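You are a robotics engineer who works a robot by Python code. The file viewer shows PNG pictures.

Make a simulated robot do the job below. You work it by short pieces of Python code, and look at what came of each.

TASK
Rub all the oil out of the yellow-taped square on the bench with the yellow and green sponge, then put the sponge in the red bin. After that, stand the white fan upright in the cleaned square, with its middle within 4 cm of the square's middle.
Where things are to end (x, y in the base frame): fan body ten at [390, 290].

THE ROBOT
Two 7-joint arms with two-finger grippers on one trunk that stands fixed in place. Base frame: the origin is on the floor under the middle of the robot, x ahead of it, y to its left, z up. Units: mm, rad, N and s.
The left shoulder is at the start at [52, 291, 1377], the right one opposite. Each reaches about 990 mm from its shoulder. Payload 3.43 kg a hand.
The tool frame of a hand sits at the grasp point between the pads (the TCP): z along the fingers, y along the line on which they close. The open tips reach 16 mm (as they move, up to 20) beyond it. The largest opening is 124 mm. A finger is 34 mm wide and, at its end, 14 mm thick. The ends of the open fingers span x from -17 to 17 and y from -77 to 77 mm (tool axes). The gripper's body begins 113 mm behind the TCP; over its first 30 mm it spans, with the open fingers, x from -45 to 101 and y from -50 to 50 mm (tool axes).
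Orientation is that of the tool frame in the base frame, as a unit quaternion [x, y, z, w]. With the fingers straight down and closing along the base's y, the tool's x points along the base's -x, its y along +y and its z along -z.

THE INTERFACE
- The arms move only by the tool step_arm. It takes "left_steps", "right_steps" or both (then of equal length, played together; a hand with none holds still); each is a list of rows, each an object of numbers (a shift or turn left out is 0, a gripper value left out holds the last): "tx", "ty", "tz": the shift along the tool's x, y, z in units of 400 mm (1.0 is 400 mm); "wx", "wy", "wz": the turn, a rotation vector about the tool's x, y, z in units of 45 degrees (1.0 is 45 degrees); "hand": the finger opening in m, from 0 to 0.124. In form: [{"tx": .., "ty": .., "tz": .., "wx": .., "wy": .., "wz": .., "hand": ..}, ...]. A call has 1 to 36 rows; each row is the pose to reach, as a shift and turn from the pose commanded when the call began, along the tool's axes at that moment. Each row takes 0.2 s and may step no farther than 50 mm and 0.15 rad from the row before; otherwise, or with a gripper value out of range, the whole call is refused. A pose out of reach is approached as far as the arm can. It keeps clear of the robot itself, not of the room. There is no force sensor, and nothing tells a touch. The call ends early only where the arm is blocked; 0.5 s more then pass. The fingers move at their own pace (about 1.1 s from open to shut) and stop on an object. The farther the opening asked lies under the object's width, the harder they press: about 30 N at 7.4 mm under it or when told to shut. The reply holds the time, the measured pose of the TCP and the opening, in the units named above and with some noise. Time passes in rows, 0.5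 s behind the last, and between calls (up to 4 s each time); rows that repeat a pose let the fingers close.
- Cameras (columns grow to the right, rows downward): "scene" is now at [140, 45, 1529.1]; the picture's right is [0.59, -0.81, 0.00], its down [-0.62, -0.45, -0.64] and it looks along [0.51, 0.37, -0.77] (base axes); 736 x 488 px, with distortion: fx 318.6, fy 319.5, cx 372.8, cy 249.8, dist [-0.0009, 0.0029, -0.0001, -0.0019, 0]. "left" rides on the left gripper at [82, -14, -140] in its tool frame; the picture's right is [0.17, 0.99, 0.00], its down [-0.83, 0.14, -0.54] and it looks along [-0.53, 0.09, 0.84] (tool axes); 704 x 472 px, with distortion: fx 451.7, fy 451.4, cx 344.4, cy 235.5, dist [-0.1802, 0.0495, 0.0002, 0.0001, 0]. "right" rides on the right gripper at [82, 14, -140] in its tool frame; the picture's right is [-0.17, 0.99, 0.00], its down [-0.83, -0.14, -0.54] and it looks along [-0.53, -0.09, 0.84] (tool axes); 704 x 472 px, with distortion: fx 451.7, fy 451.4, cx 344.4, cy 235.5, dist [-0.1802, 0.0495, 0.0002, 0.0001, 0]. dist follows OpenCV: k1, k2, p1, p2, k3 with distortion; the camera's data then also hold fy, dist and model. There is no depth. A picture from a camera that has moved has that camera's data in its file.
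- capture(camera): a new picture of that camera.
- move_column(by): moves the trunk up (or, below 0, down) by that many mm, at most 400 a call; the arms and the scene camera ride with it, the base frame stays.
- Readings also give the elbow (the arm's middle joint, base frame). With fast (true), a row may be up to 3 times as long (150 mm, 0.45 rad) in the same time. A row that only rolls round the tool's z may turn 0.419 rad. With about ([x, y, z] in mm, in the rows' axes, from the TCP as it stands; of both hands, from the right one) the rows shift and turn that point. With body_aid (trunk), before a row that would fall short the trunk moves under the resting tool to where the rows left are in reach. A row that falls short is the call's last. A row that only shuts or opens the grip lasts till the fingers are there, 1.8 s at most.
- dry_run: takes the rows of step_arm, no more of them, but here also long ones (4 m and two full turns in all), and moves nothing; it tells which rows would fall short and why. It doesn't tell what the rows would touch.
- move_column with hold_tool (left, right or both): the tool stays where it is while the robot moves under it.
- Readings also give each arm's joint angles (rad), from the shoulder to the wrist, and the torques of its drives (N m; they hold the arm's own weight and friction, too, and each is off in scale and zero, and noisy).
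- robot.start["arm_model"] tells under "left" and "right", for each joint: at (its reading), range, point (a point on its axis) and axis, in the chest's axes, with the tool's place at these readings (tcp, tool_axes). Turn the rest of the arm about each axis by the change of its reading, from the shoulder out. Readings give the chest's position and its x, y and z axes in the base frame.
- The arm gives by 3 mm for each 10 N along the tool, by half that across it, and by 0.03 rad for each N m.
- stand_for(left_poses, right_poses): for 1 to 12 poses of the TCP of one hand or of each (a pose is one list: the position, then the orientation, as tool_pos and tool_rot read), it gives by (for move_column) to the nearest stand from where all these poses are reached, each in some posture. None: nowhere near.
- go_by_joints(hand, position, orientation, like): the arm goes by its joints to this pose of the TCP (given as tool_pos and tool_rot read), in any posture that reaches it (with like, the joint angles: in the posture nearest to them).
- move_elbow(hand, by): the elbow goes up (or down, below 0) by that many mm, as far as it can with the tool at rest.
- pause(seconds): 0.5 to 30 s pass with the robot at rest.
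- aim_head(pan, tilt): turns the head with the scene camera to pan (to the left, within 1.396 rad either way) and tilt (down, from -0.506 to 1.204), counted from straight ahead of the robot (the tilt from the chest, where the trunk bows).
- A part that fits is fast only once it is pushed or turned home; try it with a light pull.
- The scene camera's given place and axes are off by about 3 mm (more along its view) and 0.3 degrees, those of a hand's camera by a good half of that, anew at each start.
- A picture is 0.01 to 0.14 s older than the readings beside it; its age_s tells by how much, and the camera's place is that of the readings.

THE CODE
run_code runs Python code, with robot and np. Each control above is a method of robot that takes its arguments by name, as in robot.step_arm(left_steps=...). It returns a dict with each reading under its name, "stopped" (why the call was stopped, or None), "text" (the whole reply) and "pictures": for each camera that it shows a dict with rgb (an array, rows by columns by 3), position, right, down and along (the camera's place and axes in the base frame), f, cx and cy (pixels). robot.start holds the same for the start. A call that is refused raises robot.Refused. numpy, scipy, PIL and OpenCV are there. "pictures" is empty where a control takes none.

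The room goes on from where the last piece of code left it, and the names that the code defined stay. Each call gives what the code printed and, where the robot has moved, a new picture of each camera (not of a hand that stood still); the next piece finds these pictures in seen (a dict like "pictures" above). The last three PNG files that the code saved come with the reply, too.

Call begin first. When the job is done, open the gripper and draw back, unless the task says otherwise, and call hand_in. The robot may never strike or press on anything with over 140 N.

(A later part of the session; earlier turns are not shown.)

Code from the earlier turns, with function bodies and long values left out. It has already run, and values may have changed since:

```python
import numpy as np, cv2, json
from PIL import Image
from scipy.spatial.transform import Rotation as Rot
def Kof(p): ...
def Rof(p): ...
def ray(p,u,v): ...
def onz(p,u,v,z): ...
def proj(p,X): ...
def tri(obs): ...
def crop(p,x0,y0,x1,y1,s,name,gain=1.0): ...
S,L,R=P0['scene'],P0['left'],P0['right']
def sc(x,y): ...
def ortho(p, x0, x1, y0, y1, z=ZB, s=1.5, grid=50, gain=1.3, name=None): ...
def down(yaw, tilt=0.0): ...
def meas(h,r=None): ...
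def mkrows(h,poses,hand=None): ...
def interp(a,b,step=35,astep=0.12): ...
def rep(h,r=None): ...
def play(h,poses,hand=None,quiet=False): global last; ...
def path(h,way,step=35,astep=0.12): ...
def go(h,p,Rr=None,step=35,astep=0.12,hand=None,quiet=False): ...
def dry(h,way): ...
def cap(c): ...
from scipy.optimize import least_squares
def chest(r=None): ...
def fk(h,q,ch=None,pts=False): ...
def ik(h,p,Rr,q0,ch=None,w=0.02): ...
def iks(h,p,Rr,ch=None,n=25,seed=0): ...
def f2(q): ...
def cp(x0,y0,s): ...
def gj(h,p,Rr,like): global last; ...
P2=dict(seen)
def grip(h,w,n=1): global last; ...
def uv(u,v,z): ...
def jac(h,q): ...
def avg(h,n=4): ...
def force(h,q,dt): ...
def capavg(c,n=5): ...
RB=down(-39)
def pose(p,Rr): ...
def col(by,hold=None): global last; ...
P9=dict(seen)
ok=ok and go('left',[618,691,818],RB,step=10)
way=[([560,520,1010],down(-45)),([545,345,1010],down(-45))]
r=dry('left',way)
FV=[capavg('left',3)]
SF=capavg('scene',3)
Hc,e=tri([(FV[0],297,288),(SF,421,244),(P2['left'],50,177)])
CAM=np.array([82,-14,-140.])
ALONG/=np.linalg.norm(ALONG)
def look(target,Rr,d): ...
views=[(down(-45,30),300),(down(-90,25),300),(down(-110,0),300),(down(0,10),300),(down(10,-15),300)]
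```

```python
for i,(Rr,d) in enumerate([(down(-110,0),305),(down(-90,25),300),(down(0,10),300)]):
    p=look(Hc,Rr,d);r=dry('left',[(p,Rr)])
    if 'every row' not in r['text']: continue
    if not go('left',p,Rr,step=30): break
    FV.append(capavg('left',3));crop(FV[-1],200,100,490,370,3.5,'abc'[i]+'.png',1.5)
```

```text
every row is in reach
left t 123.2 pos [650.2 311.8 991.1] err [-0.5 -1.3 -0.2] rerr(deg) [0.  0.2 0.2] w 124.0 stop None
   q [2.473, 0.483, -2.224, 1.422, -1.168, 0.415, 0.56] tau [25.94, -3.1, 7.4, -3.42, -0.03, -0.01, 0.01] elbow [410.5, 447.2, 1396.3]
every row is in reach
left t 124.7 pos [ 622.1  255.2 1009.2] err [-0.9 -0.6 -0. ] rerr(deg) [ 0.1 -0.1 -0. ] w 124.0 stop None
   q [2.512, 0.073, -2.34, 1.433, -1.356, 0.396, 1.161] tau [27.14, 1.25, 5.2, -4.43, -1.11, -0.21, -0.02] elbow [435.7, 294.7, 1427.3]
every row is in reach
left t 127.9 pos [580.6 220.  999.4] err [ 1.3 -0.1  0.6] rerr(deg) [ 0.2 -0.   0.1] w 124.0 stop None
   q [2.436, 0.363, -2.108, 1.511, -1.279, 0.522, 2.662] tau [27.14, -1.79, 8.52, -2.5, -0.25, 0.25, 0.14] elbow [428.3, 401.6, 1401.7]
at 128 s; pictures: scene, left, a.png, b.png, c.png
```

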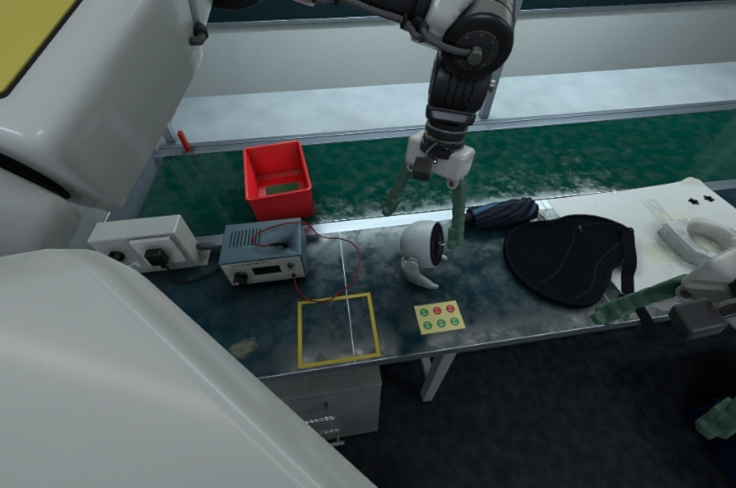

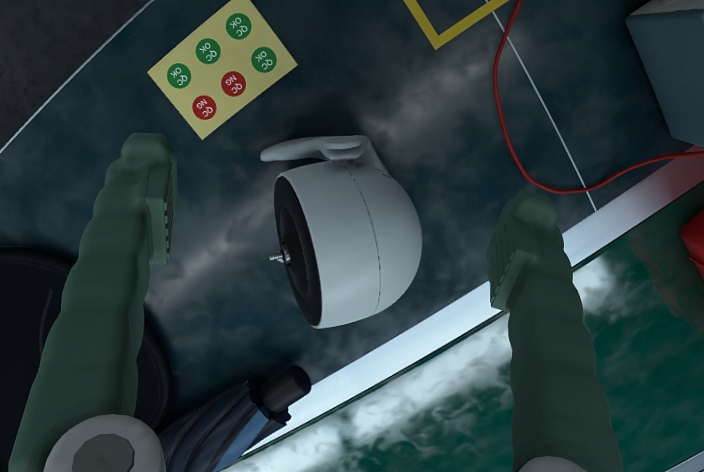

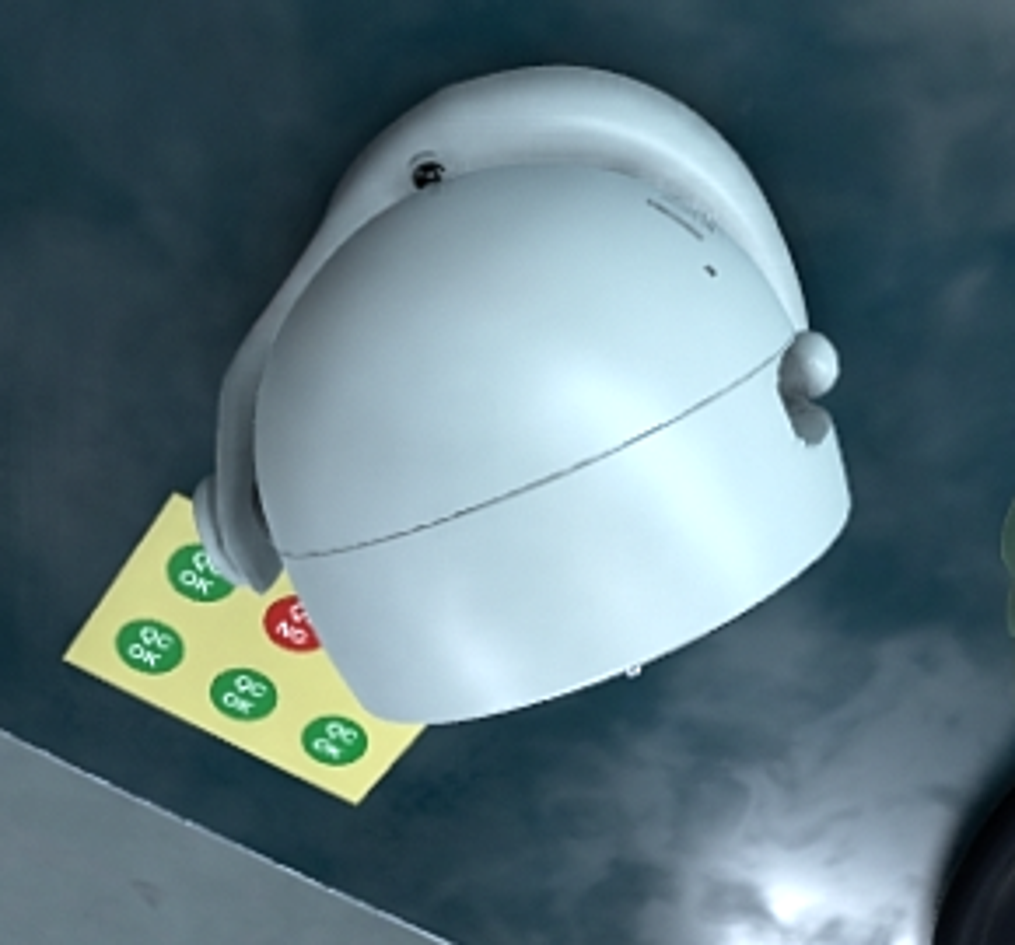

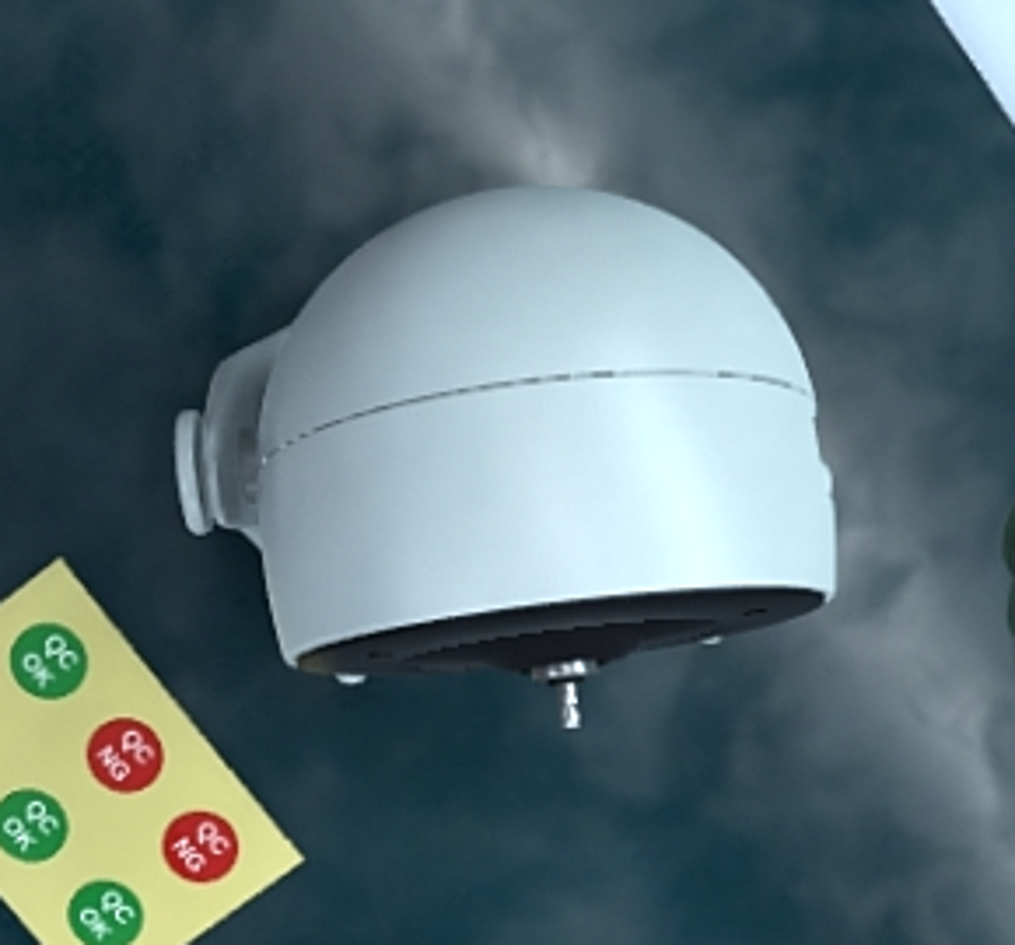

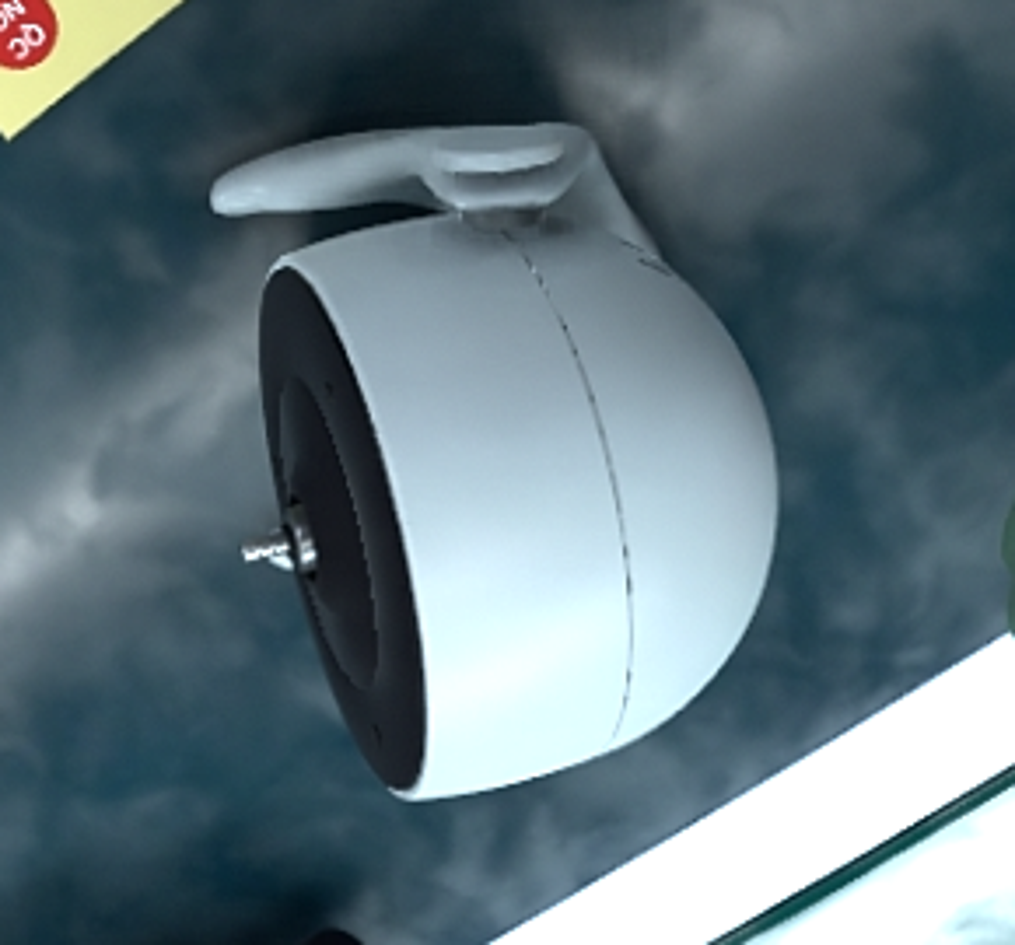

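```python
c=cp(200,100,3.5);V0,V1,V2,V3=FV
s9=cp(380,200,9)
pin=tri([(V2,*c(571,727)),(V3,*c(243,552)),(P9['scene'],*s9(578,402))]);print('pin tip',pin)
pinb=tri([(V2,*c(566,672)),(V3,*c(298,545))]);print('pin base',pinb)
print('switch',tri([(V1,*c(810,365)),(V2,*c(815,480))]), )
print('horn near',tri([(V2,*c(349,683)),(V3,*c(213,197)),(P9['scene'],*s9(527,778))]))
print('horn far',tri([(V2,*c(710,643)),(P9['scene'],*s9(603,530)),(R,400+370/5,100+585/5)]))
print('knob',tri([(V2,*c(185,472)),(V3,*c(497,148)),(V1,*c(205,530))]))
print('jack',tri([(V1,*c(428,174)),(V0,323,206)]))
# silhouette points of the head
sil={1:[(255,430),(275,340),(330,255),(400,200),(480,168),(560,165),(650,190),(730,250),(780,315),(845,470),(850,505),(300,610),(350,695),(420,723),(520,708),(650,655),(780,580)],
     2:[(262,410),(290,325),(350,255),(440,203),(545,185),(650,208),(740,270),(795,345),(813,400),(835,540),(835,585),(263,550),(275,610),(286,655)],
     3:[(290,252),(350,232),(410,219),(660,265),(720,330),(760,400),(778,490),(765,580),(720,665),(650,730),(560,770),(480,792),(420,800)]}
seam={1:[(290,557),(400,537),(500,500),(600,455),(700,402),(780,345)],2:[(270,457),(350,418),(450,392),(600,374),(720,374),(800,390)],3:[(510,235),(560,320),(595,410),(620,520),(632,620),(625,700)]}
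rim={2:[(300,660),(400,628),(520,604),(660,590),(780,587),(822,595)],3:[(290,266),(325,310),(365,400),(400,520),(422,640),(426,740),(405,792),(360,745),(262,380),(262,320)]}
def axis(az,el): return np.array([np.cos(el)*np.cos(az),np.cos(el)*np.sin(az),np.sin(el)])
def circ_res(x,obs):
    cen=x[:3];n=axis(x[3],x[4]);e1=np.cross(n,[0,0,1]);e1/=np.linalg.norm(e1);e2=np.cross(n,e1)
    t=np.linspace(0,2*np.pi,1500);X=cen+x[5]*(np.outer(np.cos(t),e1)+np.outer(np.sin(t),e2));out=[]
    for k,pts in obs.items():
        uvp=proj(FV[k],X)
        for p_ in pts:
            d=uvp-np.array(c(*p_));i=np.argmin((d**2).sum(1));tg=uvp[(i+1)%1499]-uvp[i-1];tg/=np.linalg.norm(tg);out.append(d[i,0]*tg[1]-d[i,1]*tg[0])
    return np.array(out)
fs=least_squares(circ_res,[636,240,874,-1.45,0.1,52],args=(seam,),x_scale=[1,1,1,.02,.02,1],diff_step=1e-4);print('seam',f2(fs.x),np.std(fs.fun))
fr=least_squares(circ_res,[640,198,878,-1.45,0.1,48],args=(rim,),x_scale=[1,1,1,.02,.02,1],diff_step=1e-4);print('rim',f2(fr.x),np.std(fr.fun))
```

```text
pin tip (array([652. , 186.9, 888.5]), [0.7, 2.8, 2.1])
pin base (array([650.6, 195.9, 886.5]), [1.8, 1.8])
switch (array([697.1, 237.5, 860.8]), [0.8, 0.8])
horn near (array([611.3, 162.6, 790.4]), [0.9, 1.9, 1.0])
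horn far (array([699.3, 185.6, 789.1]), [0.5, 1.4, 1.1])
knob (array([573.2, 222.3, 867.3]), [0.3, 4.1, 4.0])
jack (array([623.1, 267.2, 801.9]), [0.5, 0.5])
seam [643.30 244.83 829.36 -1.27 0.07 82.00] 2.6888296665475835
rim [657.07 200.17 860.59 -1.30 0.33 57.15] 2.0249079573001723
at 128 s; pictures: none, as the robot has not moved
```

```python
from scipy.spatial import ConvexHull
def head_pts(x):
    cen=x[:3];n=axis(x[3],x[4]);Rm,Lb,Lf,rf=x[5:9]
    e1=np.cross(n,[0,0,1]);e1/=np.linalg.norm(e1);e2=np.cross(n,e1)
    t=np.linspace(0,2*np.pi,120,endpoint=False);ring=np.outer(np.cos(t),e1)+np.outer(np.sin(t),e2)
    pr=[(-Lb*np.sin(a),Rm*np.cos(a)) for a in np.linspace(0,np.pi/2,25)]+[(s*Lf,Rm-(Rm-rf)*s**2) for s in np.linspace(0.1,1,10)]
    return np.vstack([cen+n*s+r*ring for s,r in pr])
sil[1]=[p_ for p_ in sil[1]]
def res(x):
    X=head_pts(x);out=[]
    for k,pts in sil.items():
        eq=ConvexHull(proj(FV[k],X)).equations
        for p_ in pts: out.append((eq[:,:2]@np.array(c(*p_))+eq[:,2]).max())
    n=axis(x[3],x[4])
    out+=list(circ_res(np.r_[x[:3]+n*x[9],x[3:5],x[5]],seam)*.7)
    out+=list(circ_res(np.r_[x[:3]+n*x[7],x[3:5],x[8]-1.5],rim)*.7)
    d=pin[0]-x[:3];out+=list((d-n*(d@n))*.7)
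    return np.array(out)
ft=least_squares(res,[636,240,874,-1.3,0.2,52,50,42,48,0.1],x_scale=[1,1,1,.02,.02,1,1,1,1,1],diff_step=None,loss='soft_l1');print(f2(ft.x),np.std(ft.fun))
HX=ft.x;HC=HX[:3];HN=axis(HX[3],HX[4]);print(np.degrees(HX[3:5]))
FN=np.array([np.cos(HX[3]),np.sin(HX[3]),0]);FS=np.array([-FN[1],FN[0],0])
for nm,p_ in (('pin',pin[0]),('switch',[697.1,237.5,860.8]),('knob',[573.2,222.3,867.3]),('horn n',[611.3,162.6,790.4]),('horn f',[699.3,185.6,789.1]),('jack',[623.1,267.2,801.9])):
    d=np.array(p_)-HC;print(nm,np.array([d@FN,d@FS,d[2]]))
ims=[]
for k in (0,1,2,3):
    im=np.clip(FV[k]['rgb']*1.5,0,255).astype(np.uint8);im=cv2.resize(im,None,fx=2,fy=2,interpolation=cv2.INTER_CUBIC);uvp=proj(FV[k],head_pts(HX))*2+.5
    cv2.polylines(im,[uvp[ConvexHull(uvp).vertices].astype(np.int32)],True,(255,0,0),1);ims.append(im[200:760,400:1000])
Image.fromarray(np.vstack([np.hstack(ims[:2]),np.hstack(ims[2:])])).save('a.png')
```

```text
[641.34 230.90 867.62 -1.30 0.39 54.96 56.85 32.97 51.81 -2.43] 1.794230019253145
[-74.3  22.3]
pin [45.3 -1.7 20.9]
switch [ 8.7 55.5 -6.8]
knob [-10.2 -67.9  -0.3]
horn n [ 57.6 -47.4 -77.2]
horn f [ 59.3  43.5 -78.5]
jack [-39.9  -7.7 -65.7]
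at 128 s; pictures: a.png
```

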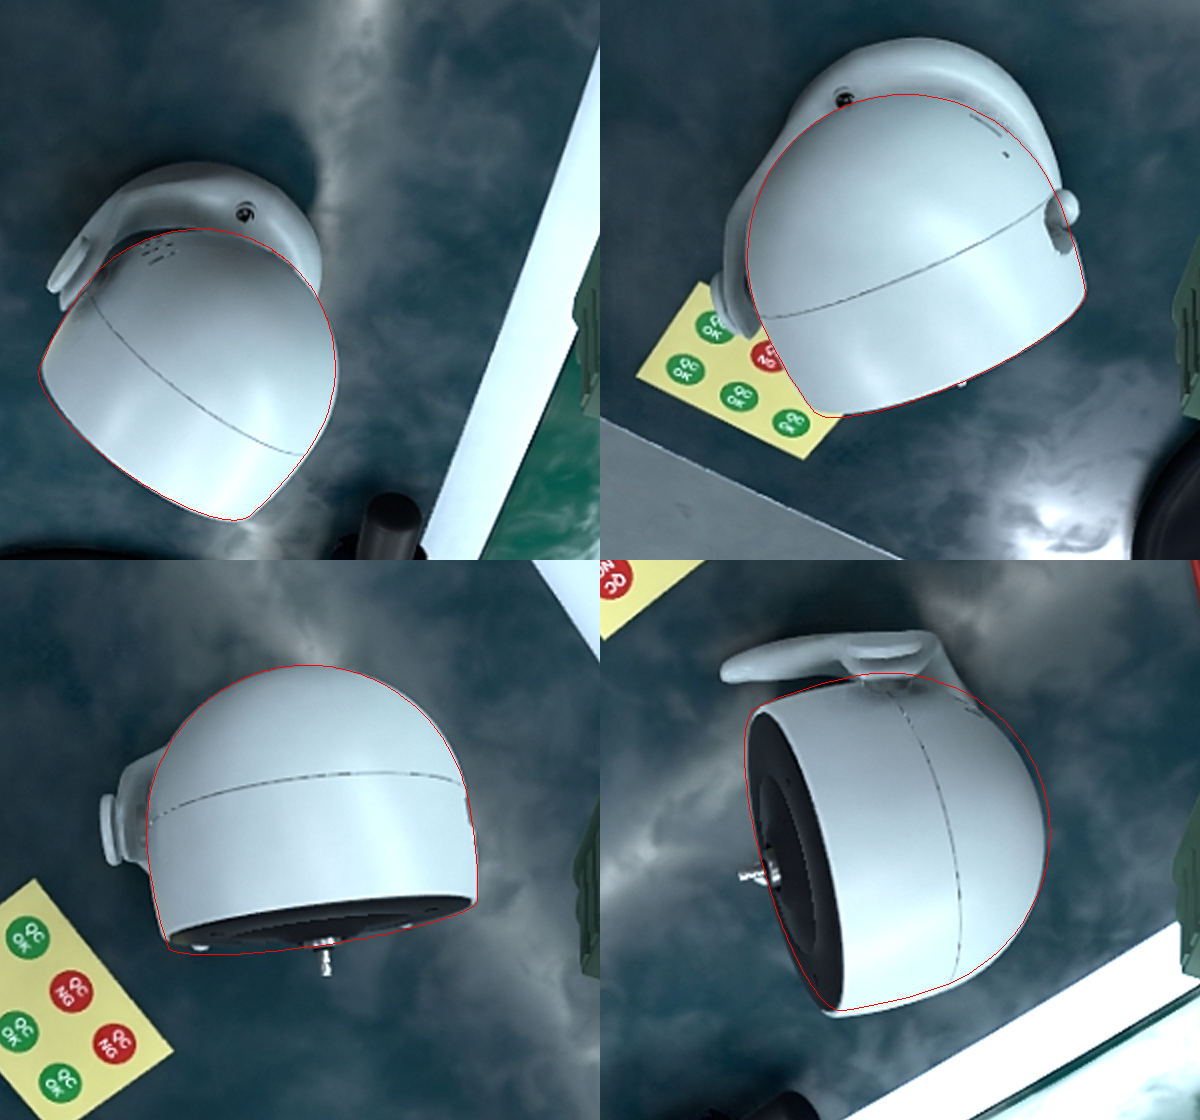

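```python
Hc=np.array([640,230,870.])
for i,(Rr,d) in enumerate([(down(-75,15),285),(down(-160,0),300)]):
    p=look(Hc,Rr,d);print(p);r=dry('left',[(p,Rr)])
    if 'every row' not in r['text']: continue
    if not go('left',p,Rr,step=30): break
    FV.append(capavg('left',3));crop(FV[-1],200,100,490,370,3.5,'abc'[i]+'.png',1.5)
```

```text
[618.  266.8 984.6]
every row is in reach
left t 130.6 pos [619.8 266.5 984.2] err [ 1.8 -0.3 -0.4] rerr(deg) [-0.   0.2  0. ] w 124.0 stop None
   q [2.51, 0.194, -2.37, 1.452, -1.203, 0.476, 1.377] tau [27.4, -0.23, 5.98, -3.97, -0.74, -0.17, 0.09] elbow [432.1, 342.1, 1422.2]
[708.3 268.8 982.7]
every row is in reach
left t 133.9 pos [707.1 268.7 983.8] err [-1.2 -0.1  1.1] rerr(deg) [-0.   0.1 -0.1] w 124.0 stop None
   q [2.337, 0.272, -2.218, 1.058, -1.19, 0.51, -0.428] tau [29.74, -0.86, 6.16, -4.28, 0.05, 0.01, 0.01] elbow [445.5, 371.6, 1371.1]
at 134 s; pictures: scene, left, a.png, b.png
```

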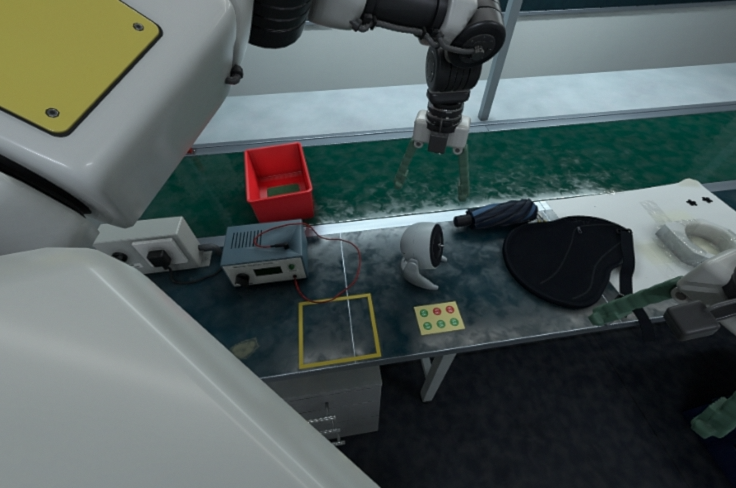

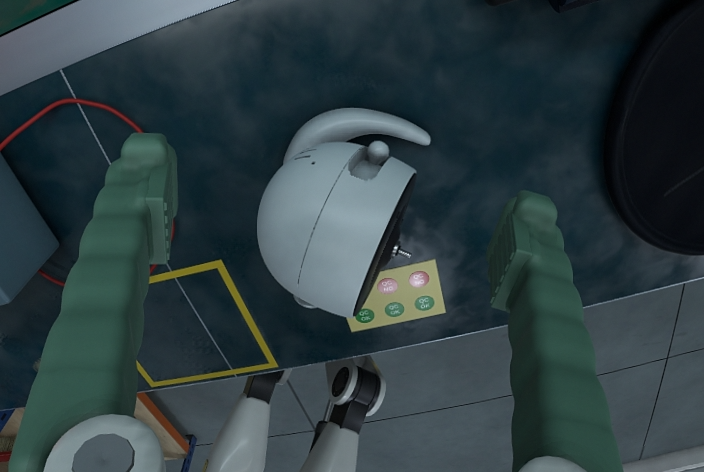

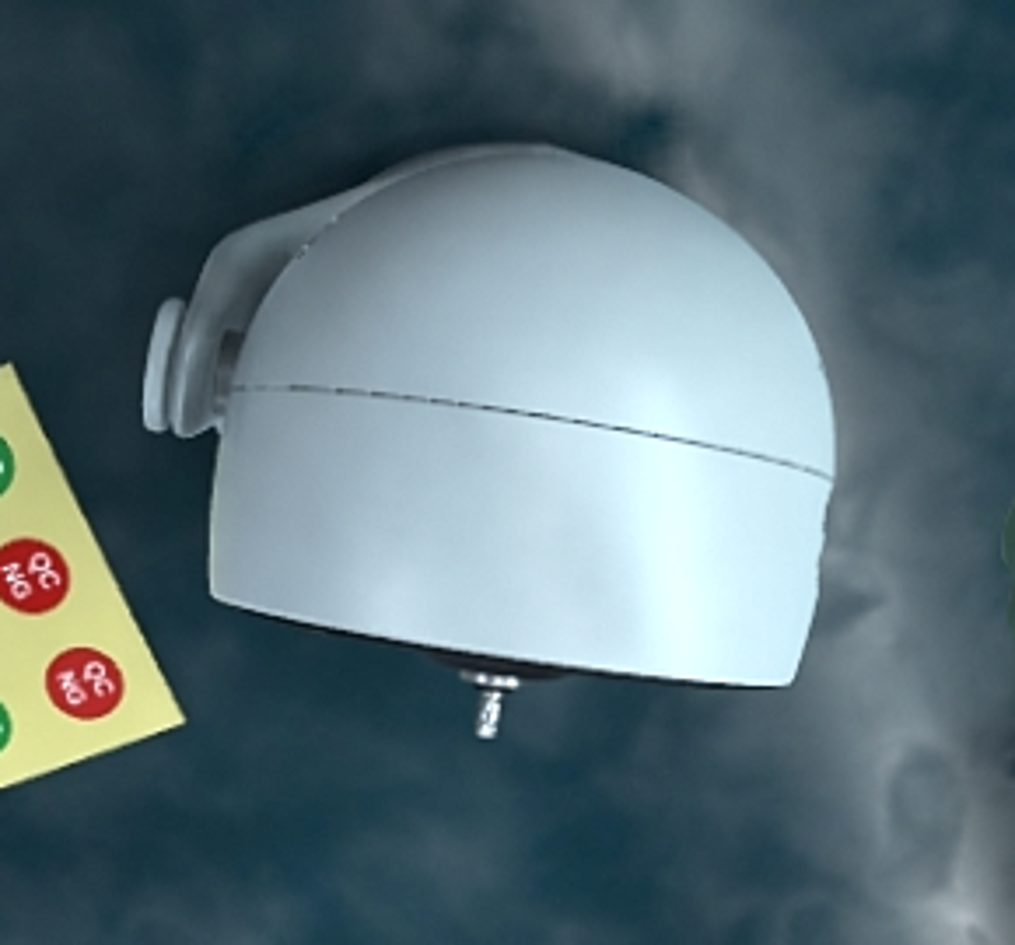

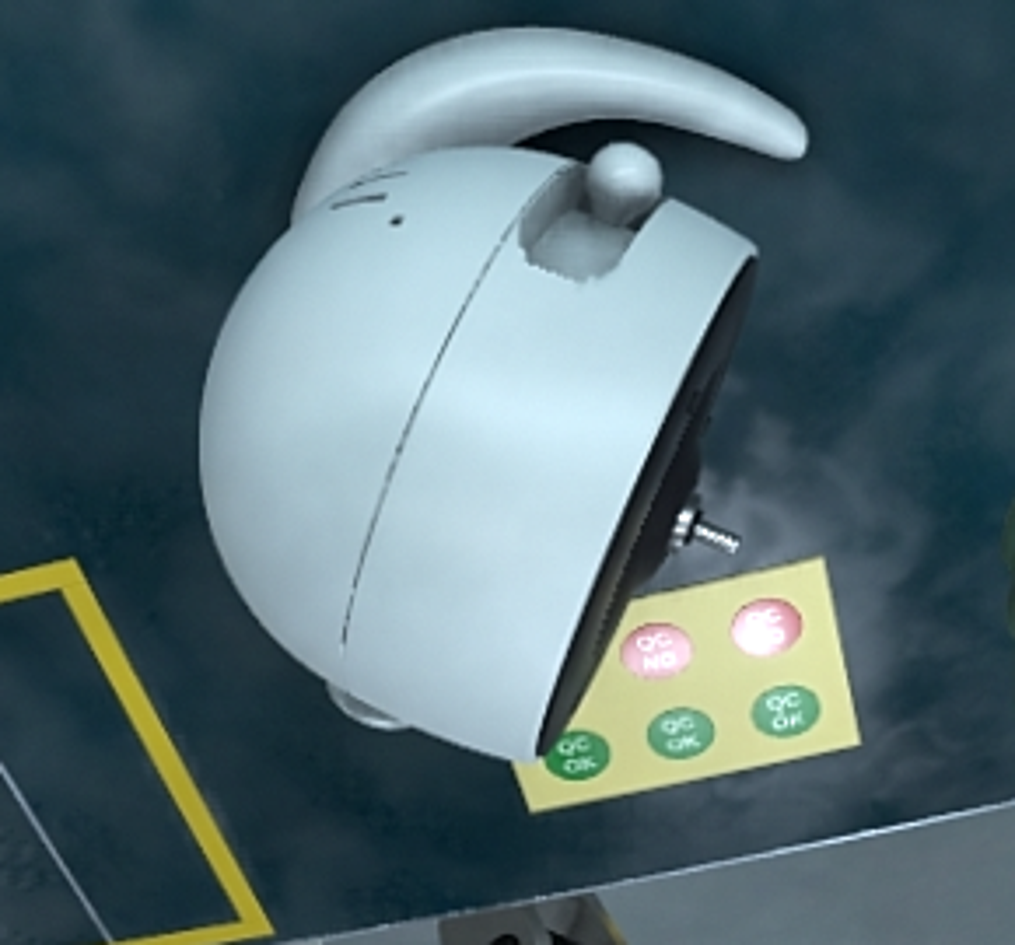

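```python
V4,V5=FV[4:6]
pin=tri([(V2,*c(571,727)),(V3,*c(243,552)),(V4,*c(487,738)),(V5,*c(738,544))]);print('pin tip',pin)
pinb=tri([(V2,*c(566,672)),(V3,*c(298,545)),(V4,*c(491,680)),(V5,*c(688,527))]);print('pin base',pinb)
sw=tri([(V1,*c(810,365)),(V5,*c(624,178))]);print('switch',sw)
knob=tri([(V2,*c(185,472)),(V3,*c(497,148)),(V4,*c(158,365))]);print('knob',knob)
print('horn far',tri([(V2,*c(710,643)),(V5,*c(803,150))]))
sil[4]=[(232,385),(260,305),(400,180),(600,160),(690,205),(770,280),(820,365),(836,450),(812,610),(795,675),(211,580),(212,510),(218,450)]
sil[5]=[(560,155),(480,147),(400,160),(300,218),(235,295),(203,390),(203,480),(235,580),(300,660),(420,730),(520,760),(700,212),(745,240)]
sil[1]=[(255,430),(275,340),(330,255),(400,200),(480,168),(560,165),(650,190),(730,250),(780,315),(845,470),(300,610),(345,685),(420,723),(520,708),(650,655),(780,580)]
seam[4]=[(240,387),(330,391),(450,402),(560,418),(690,443),(820,475)]
seam[5]=[(560,172),(510,228),(460,315),(400,450),(365,555),(346,640)]
rim={2:[(400,628),(520,604),(660,590),(780,587)],3:[(325,310),(365,400),(400,520),(422,640),(426,740)],4:[(260,612),(380,640),(500,658),(640,675),(760,685)],5:[(735,275),(690,365),(645,465),(595,585),(550,720)]}
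def circ_res(x,obs):
    cen=x[:3];n=axis(x[3],x[4]);e1=np.cross(n,[0,0,1]);e1/=np.linalg.norm(e1);e2=np.cross(n,e1)
    t=np.linspace(0,2*np.pi,400);rr=np.outer(np.cos(t),e1)+np.outer(np.sin(t),e2);X=cen+x[5]*rr;out=[]
    for k,pts in obs.items():
        uvp=proj(FV[k],X);vis=((FV[k]['position']-X)*rr).sum(1)>-30
        for p_ in pts:
            d=uvp-np.array(c(*p_));i=np.argmin((d**2).sum(1)+1e6*~vis);tg=uvp[(i+1)%399]-uvp[i-1];tg/=np.linalg.norm(tg);out.append(d[i,0]*tg[1]-d[i,1]*tg[0])
    return np.array(out)
ft=least_squares(res,[640,232,870,-1.3,0.25,54,50,38,50,0.1],x_scale=[1,1,1,.02,.02,1,1,1,1,1],loss='soft_l1');print(f2(ft.x),np.std(ft.fun))
HX=ft.x;HC=HX[:3];HN=axis(HX[3],HX[4]);print(np.degrees(HX[3:5]))
FN=np.array([np.cos(HX[3]),np.sin(HX[3]),0]);FS=np.array([-FN[1],FN[0],0]);HU=np.cross(HN,FS)
for nm,p_ in (('pin',pin[0]),('pinb',pinb[0]),('switch',sw[0]),('knob',knob[0]),('horn n',[611.3,162.6,790.4]),('horn f',[699.3,185.6,789.1]),('jack',[623.1,267.2,801.9])):
    d=np.array(p_)-HC;print(nm,np.array([d@FN,d@FS,d[2]]),np.array([d@HN,d@FS,d@HU]))
ims=[]
for k in (1,2,3,4,5,0):
    im=np.clip(FV[k]['rgb']*1.5,0,255).astype(np.uint8);im=cv2.resize(im,None,fx=2,fy=2,interpolation=cv2.INTER_CUBIC);uvp=proj(FV[k],head_pts(HX))*2+.5
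    cv2.polylines(im,[uvp[ConvexHull(uvp).vertices].astype(np.int32)],True,(255,0,0),1);ims.append(im[220:740,420:940])
Image.fromarray(np.vstack([np.hstack(ims[:3]),np.hstack(ims[3:])])).save('a.png')
```

```text
pin tip (array([653.8, 185.6, 885. ]), [1.7, 2.0, 1.0, 1.4])
pin base (array([651.2, 195.4, 883.1]), [1.6, 2.3, 1.3, 1.0])
switch (array([696.8, 236. , 857.4]), [0.1, 0.1])
knob (array([574.3, 221.4, 871.2]), [1.6, 2.3, 0.6])
horn far (array([700.4, 184.4, 784.9]), [0.2, 0.2])
[641.52 230.90 866.62 -1.29 0.37 55.49 56.56 32.80 52.22 -3.20] 1.5463670543255719
[-74.2  21.1]
pin [46.9 -0.6 18.4] [50.4 -0.6  0.3]
pinb [36.8 -0.4 16.4] [40.2 -0.4  2.1]
switch [10.1 54.6 -9.2] [  6.1  54.6 -12.3]
knob [ -9.2 -67.3   4.5] [ -7.  -67.3   7.6]
horn n [ 57.5 -47.7 -76.2] [ 26.2 -47.7 -91.8]
horn f [ 59.3  43.2 -77.5] [ 27.4  43.2 -93.7]
jack [-39.9  -7.8 -64.7] [-60.6  -7.8 -46. ]
at 134 s; pictures: a.png
```

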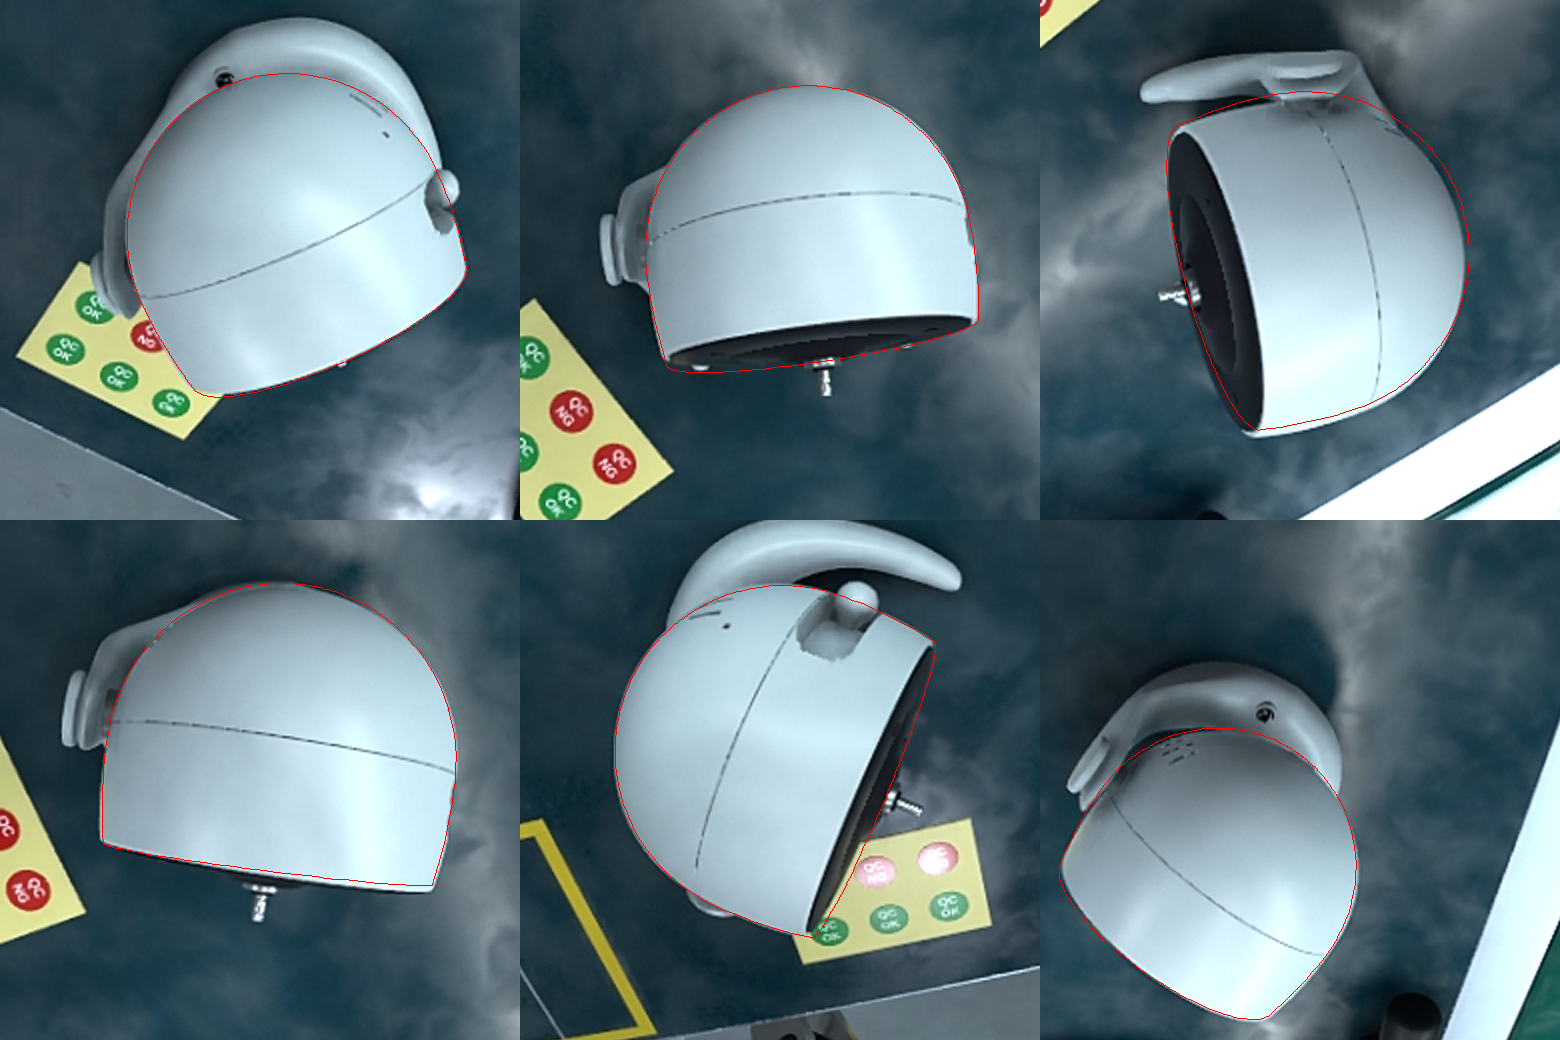

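```python
YAW=np.degrees(HX[3]);RG=down(YAW,-21)
print(RG.as_matrix().round(2).tolist(),HU.round(2).tolist())
G=HC+33*HN+2*HU
RP=down(YAW+20,-21)
off=G-HC
Rz=Rot.from_euler('z',20,degrees=True)
GP=np.array([392,292,HC[2]])+Rz.apply(off+FS*3)
print(G,GP)
way=[([670,250,1000],down(-110,-5)),(G+110*HU,RG),(G,RG),(G+[0,0,40],RG),(GP+[0,0,40],RP),(GP,RP),(GP+110*Rz.apply(HU),RP)]
r=dry('left',way)
play('left',path('left',way[:2],step=25))
V6=capavg('left',3)
def overlay(p,name,x=None):
    im=np.clip(p['rgb']*1.5,0,255).astype(np.uint8);im=cv2.resize(im,None,fx=2,fy=2,interpolation=cv2.INTER_CUBIC);uvp=proj(p,head_pts(HX if x is None else x))*2+.5
    cv2.polylines(im,[uvp[ConvexHull(uvp).vertices].astype(np.int32)],True,(255,0,0),1)
    for sg in(1,-1):
        X=np.array([G+RG.apply([i,sg*62,j]) for i,j in((17,16),(-17,16),(-17,-16),(17,-16))])
        cv2.polylines(im,[(proj(p,X)*2+.5).astype(np.int32)],True,(0,255,255),1)
    Image.fromarray(im).save(name)
overlay(V6,'a.png')
```

```text
[[-0.25, 0.96, 0.1], [0.9, 0.27, -0.34], [-0.36, 0.0, -0.93]] [-0.1, 0.35, 0.93]
[649.7 202.  880.4] [412.  269.4 880.4]
left hand would fall short: row 7 (row 7: joint 4 at its end (1 is at the shoulder); short by 30.0 mm and 0.0 rad; the last pose is in reach with the trunk moved by 50.0 mm; with body_aid the robot looks for a place from which the rows are in reach)
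left t 137.2 pos [638.9 240.8 984.5] err [-0.   0.7  1.5] rerr(deg) [0.2 0.1 0.2] w 124.0 stop None
   q [2.194, 0.721, -1.791, 1.581, -1.098, 0.243, 1.194] tau [24.39, -1.52, 9.73, -1.08, 0.7, 0.14, -0.01] elbow [386.0, 521.6, 1322.1]
at 137 s; pictures: scene, left, a.png
```

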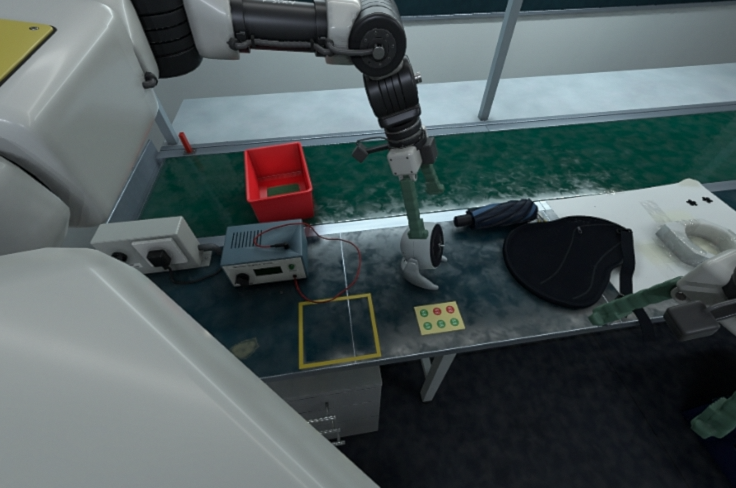

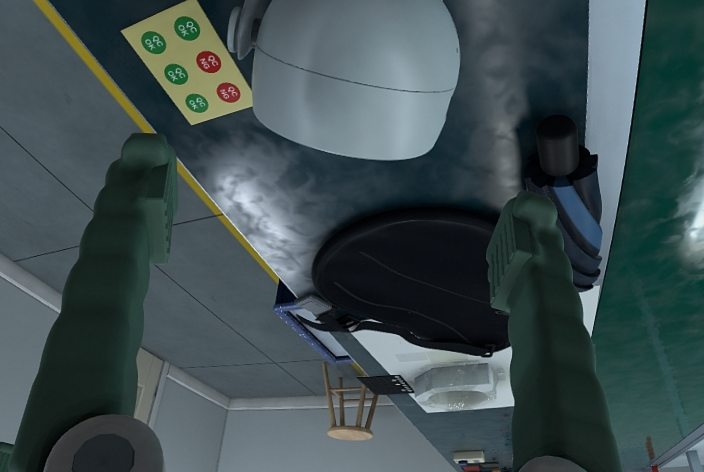

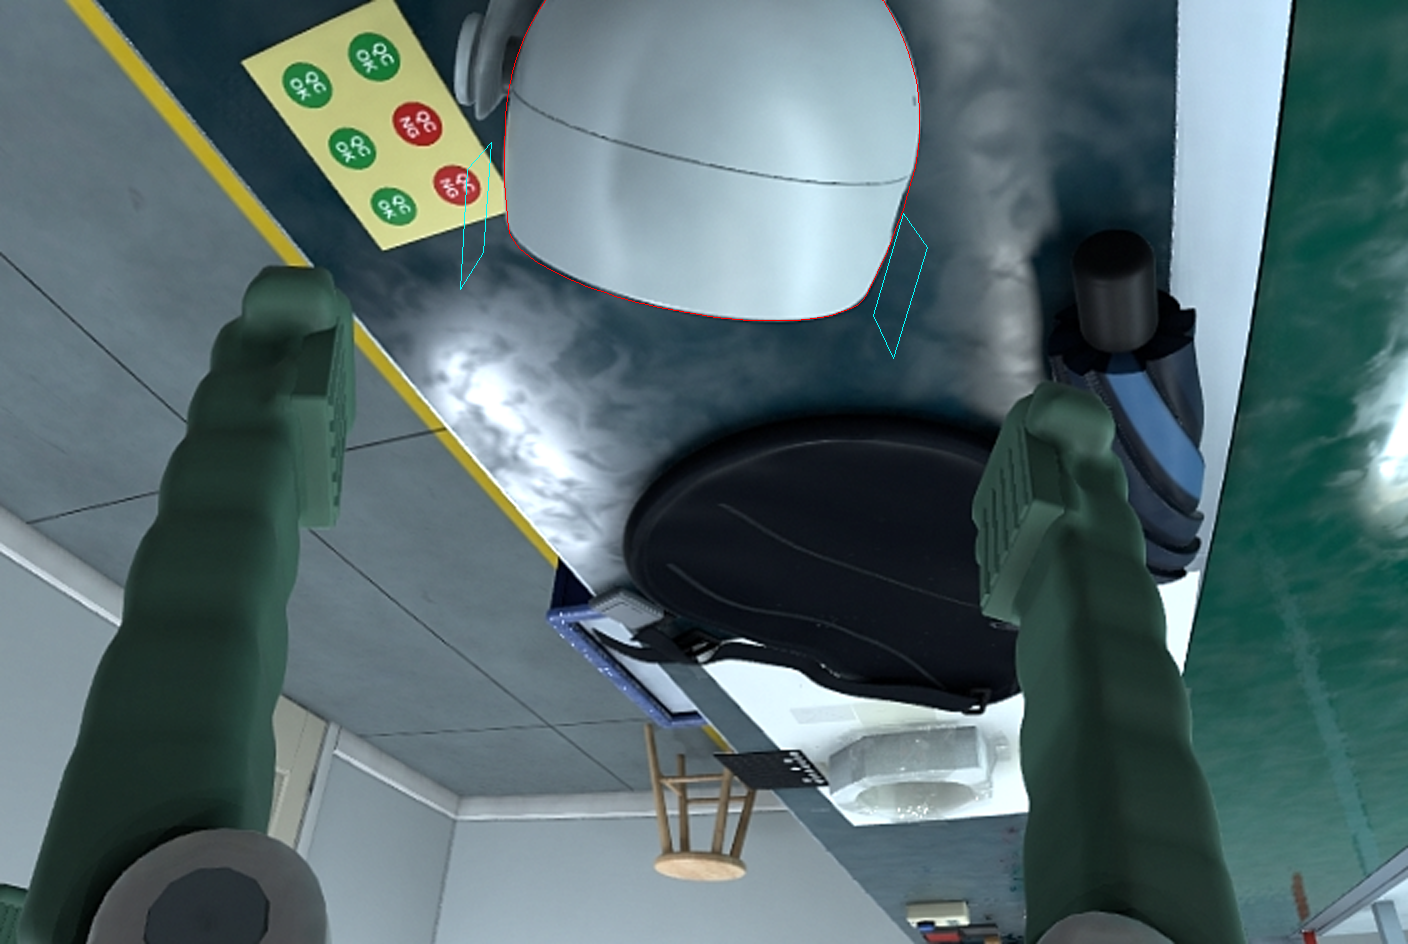

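```python
p,Rr=meas('left')
def tool_pt(pic,u,v,y):
    o,d=ray(pic,u,v);o=Rr.inv().apply(o-p);d=Rr.inv().apply(d);return o+d*(y-o[1])/d[1]
for nm,u,v,y in(('L top rear',335,398,-62),('L top front',335,525,-62),('L low rear',350,318,-62),('L low front',354,395,-62),('R top rear',1030,505,62),('R top front',983,612,62),('R low rear',1010,412,62),('R low front',973,505,62)):
    print(nm,tool_pt(V6,u/2-.25,v/2-.25,y))
col(80,'left')
r=dry('left',way[2:])
```

```text
L top rear [  4.2 -62.   -8.1]
L top front [-20.  -62.  -11.3]
L low rear [ 15.1 -62.    0.6]
L low front [ -0.5 -62.    1.9]
R top rear [ 1.4 62.  -5.6]
R top front [-24.4  62.   -6.1]
R low rear [ 9.1 62.  15.9]
R low front [-13.6  62.   15.8]
None [34.7, -0.4, 1380.9] [[0.9417, 0.0, -0.3365], [0.0, 1.0, 0.0], [0.3365, 0.0, 0.9417]] [-524.0, 67.0]
left t 139.1 pos [639.5 240.  982.7] err [ 0.6 -0.1 -0.3] rerr(deg) [0.2 0.2 0.1] w 124.0 stop None
   q [1.922, 0.635, -1.883, 1.398, -0.946, 0.234, 1.098] tau [26.69, -0.45, 9.08, -0.32, 0.7, 0.1, 0.05] elbow [381.4, 494.7, 1367.4]
right t 139.1 pos [ 501.3 -150.4 1129.3] err [0. 0. 0.] rerr(deg) [0. 0. 0.] w 124.0 stop None
   q [2.203, 0.405, -1.73, 1.84, -1.457, 0.244, -2.763] tau [17.55, 0.12, 12.01, -1.33, 0.13, 0.06, 0.31] elbow [406.9, -415.6, 1473.2]
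every row is in reach
at 139 s; pictures: scene, right
```

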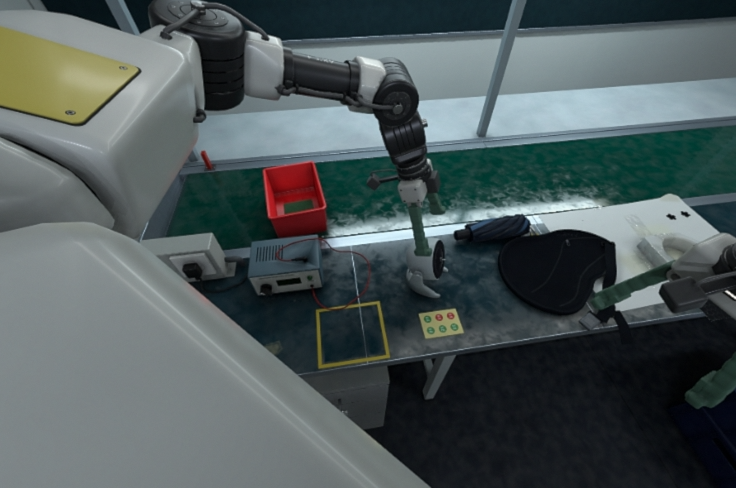

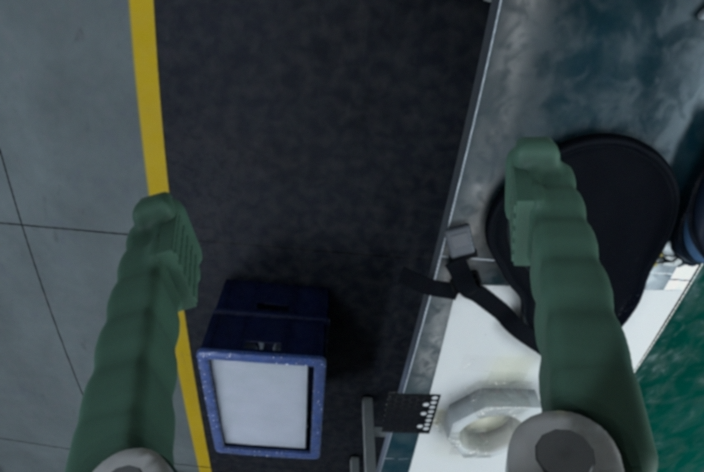

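```python
G=HC+30*HN+2*HU
go('left',G+70*HU,RG,step=20,quiet=True)
go('left',G+32*HU,RG,step=10)
V7=capavg('left',3);overlay(V7,'a.png')
S8=capavg('scene',3);crop(S8,380,200,480,310,9,'b.png',1.3)
```

```text
left t 141.4 pos [647.1 215.3 908.3] err [ 1.3 -0.5 -0.8] rerr(deg) [0.2 0.2 0.1] w 124.0 stop None
   q [1.785, 0.538, -1.888, 1.258, -0.859, 0.197, 1.052] tau [27.49, 0.3, 8.97, 0.37, 0.87, 0.12, 0.09] elbow [393.5, 461.8, 1320.8]
at 141 s; pictures: scene, left, a.png, b.png
```

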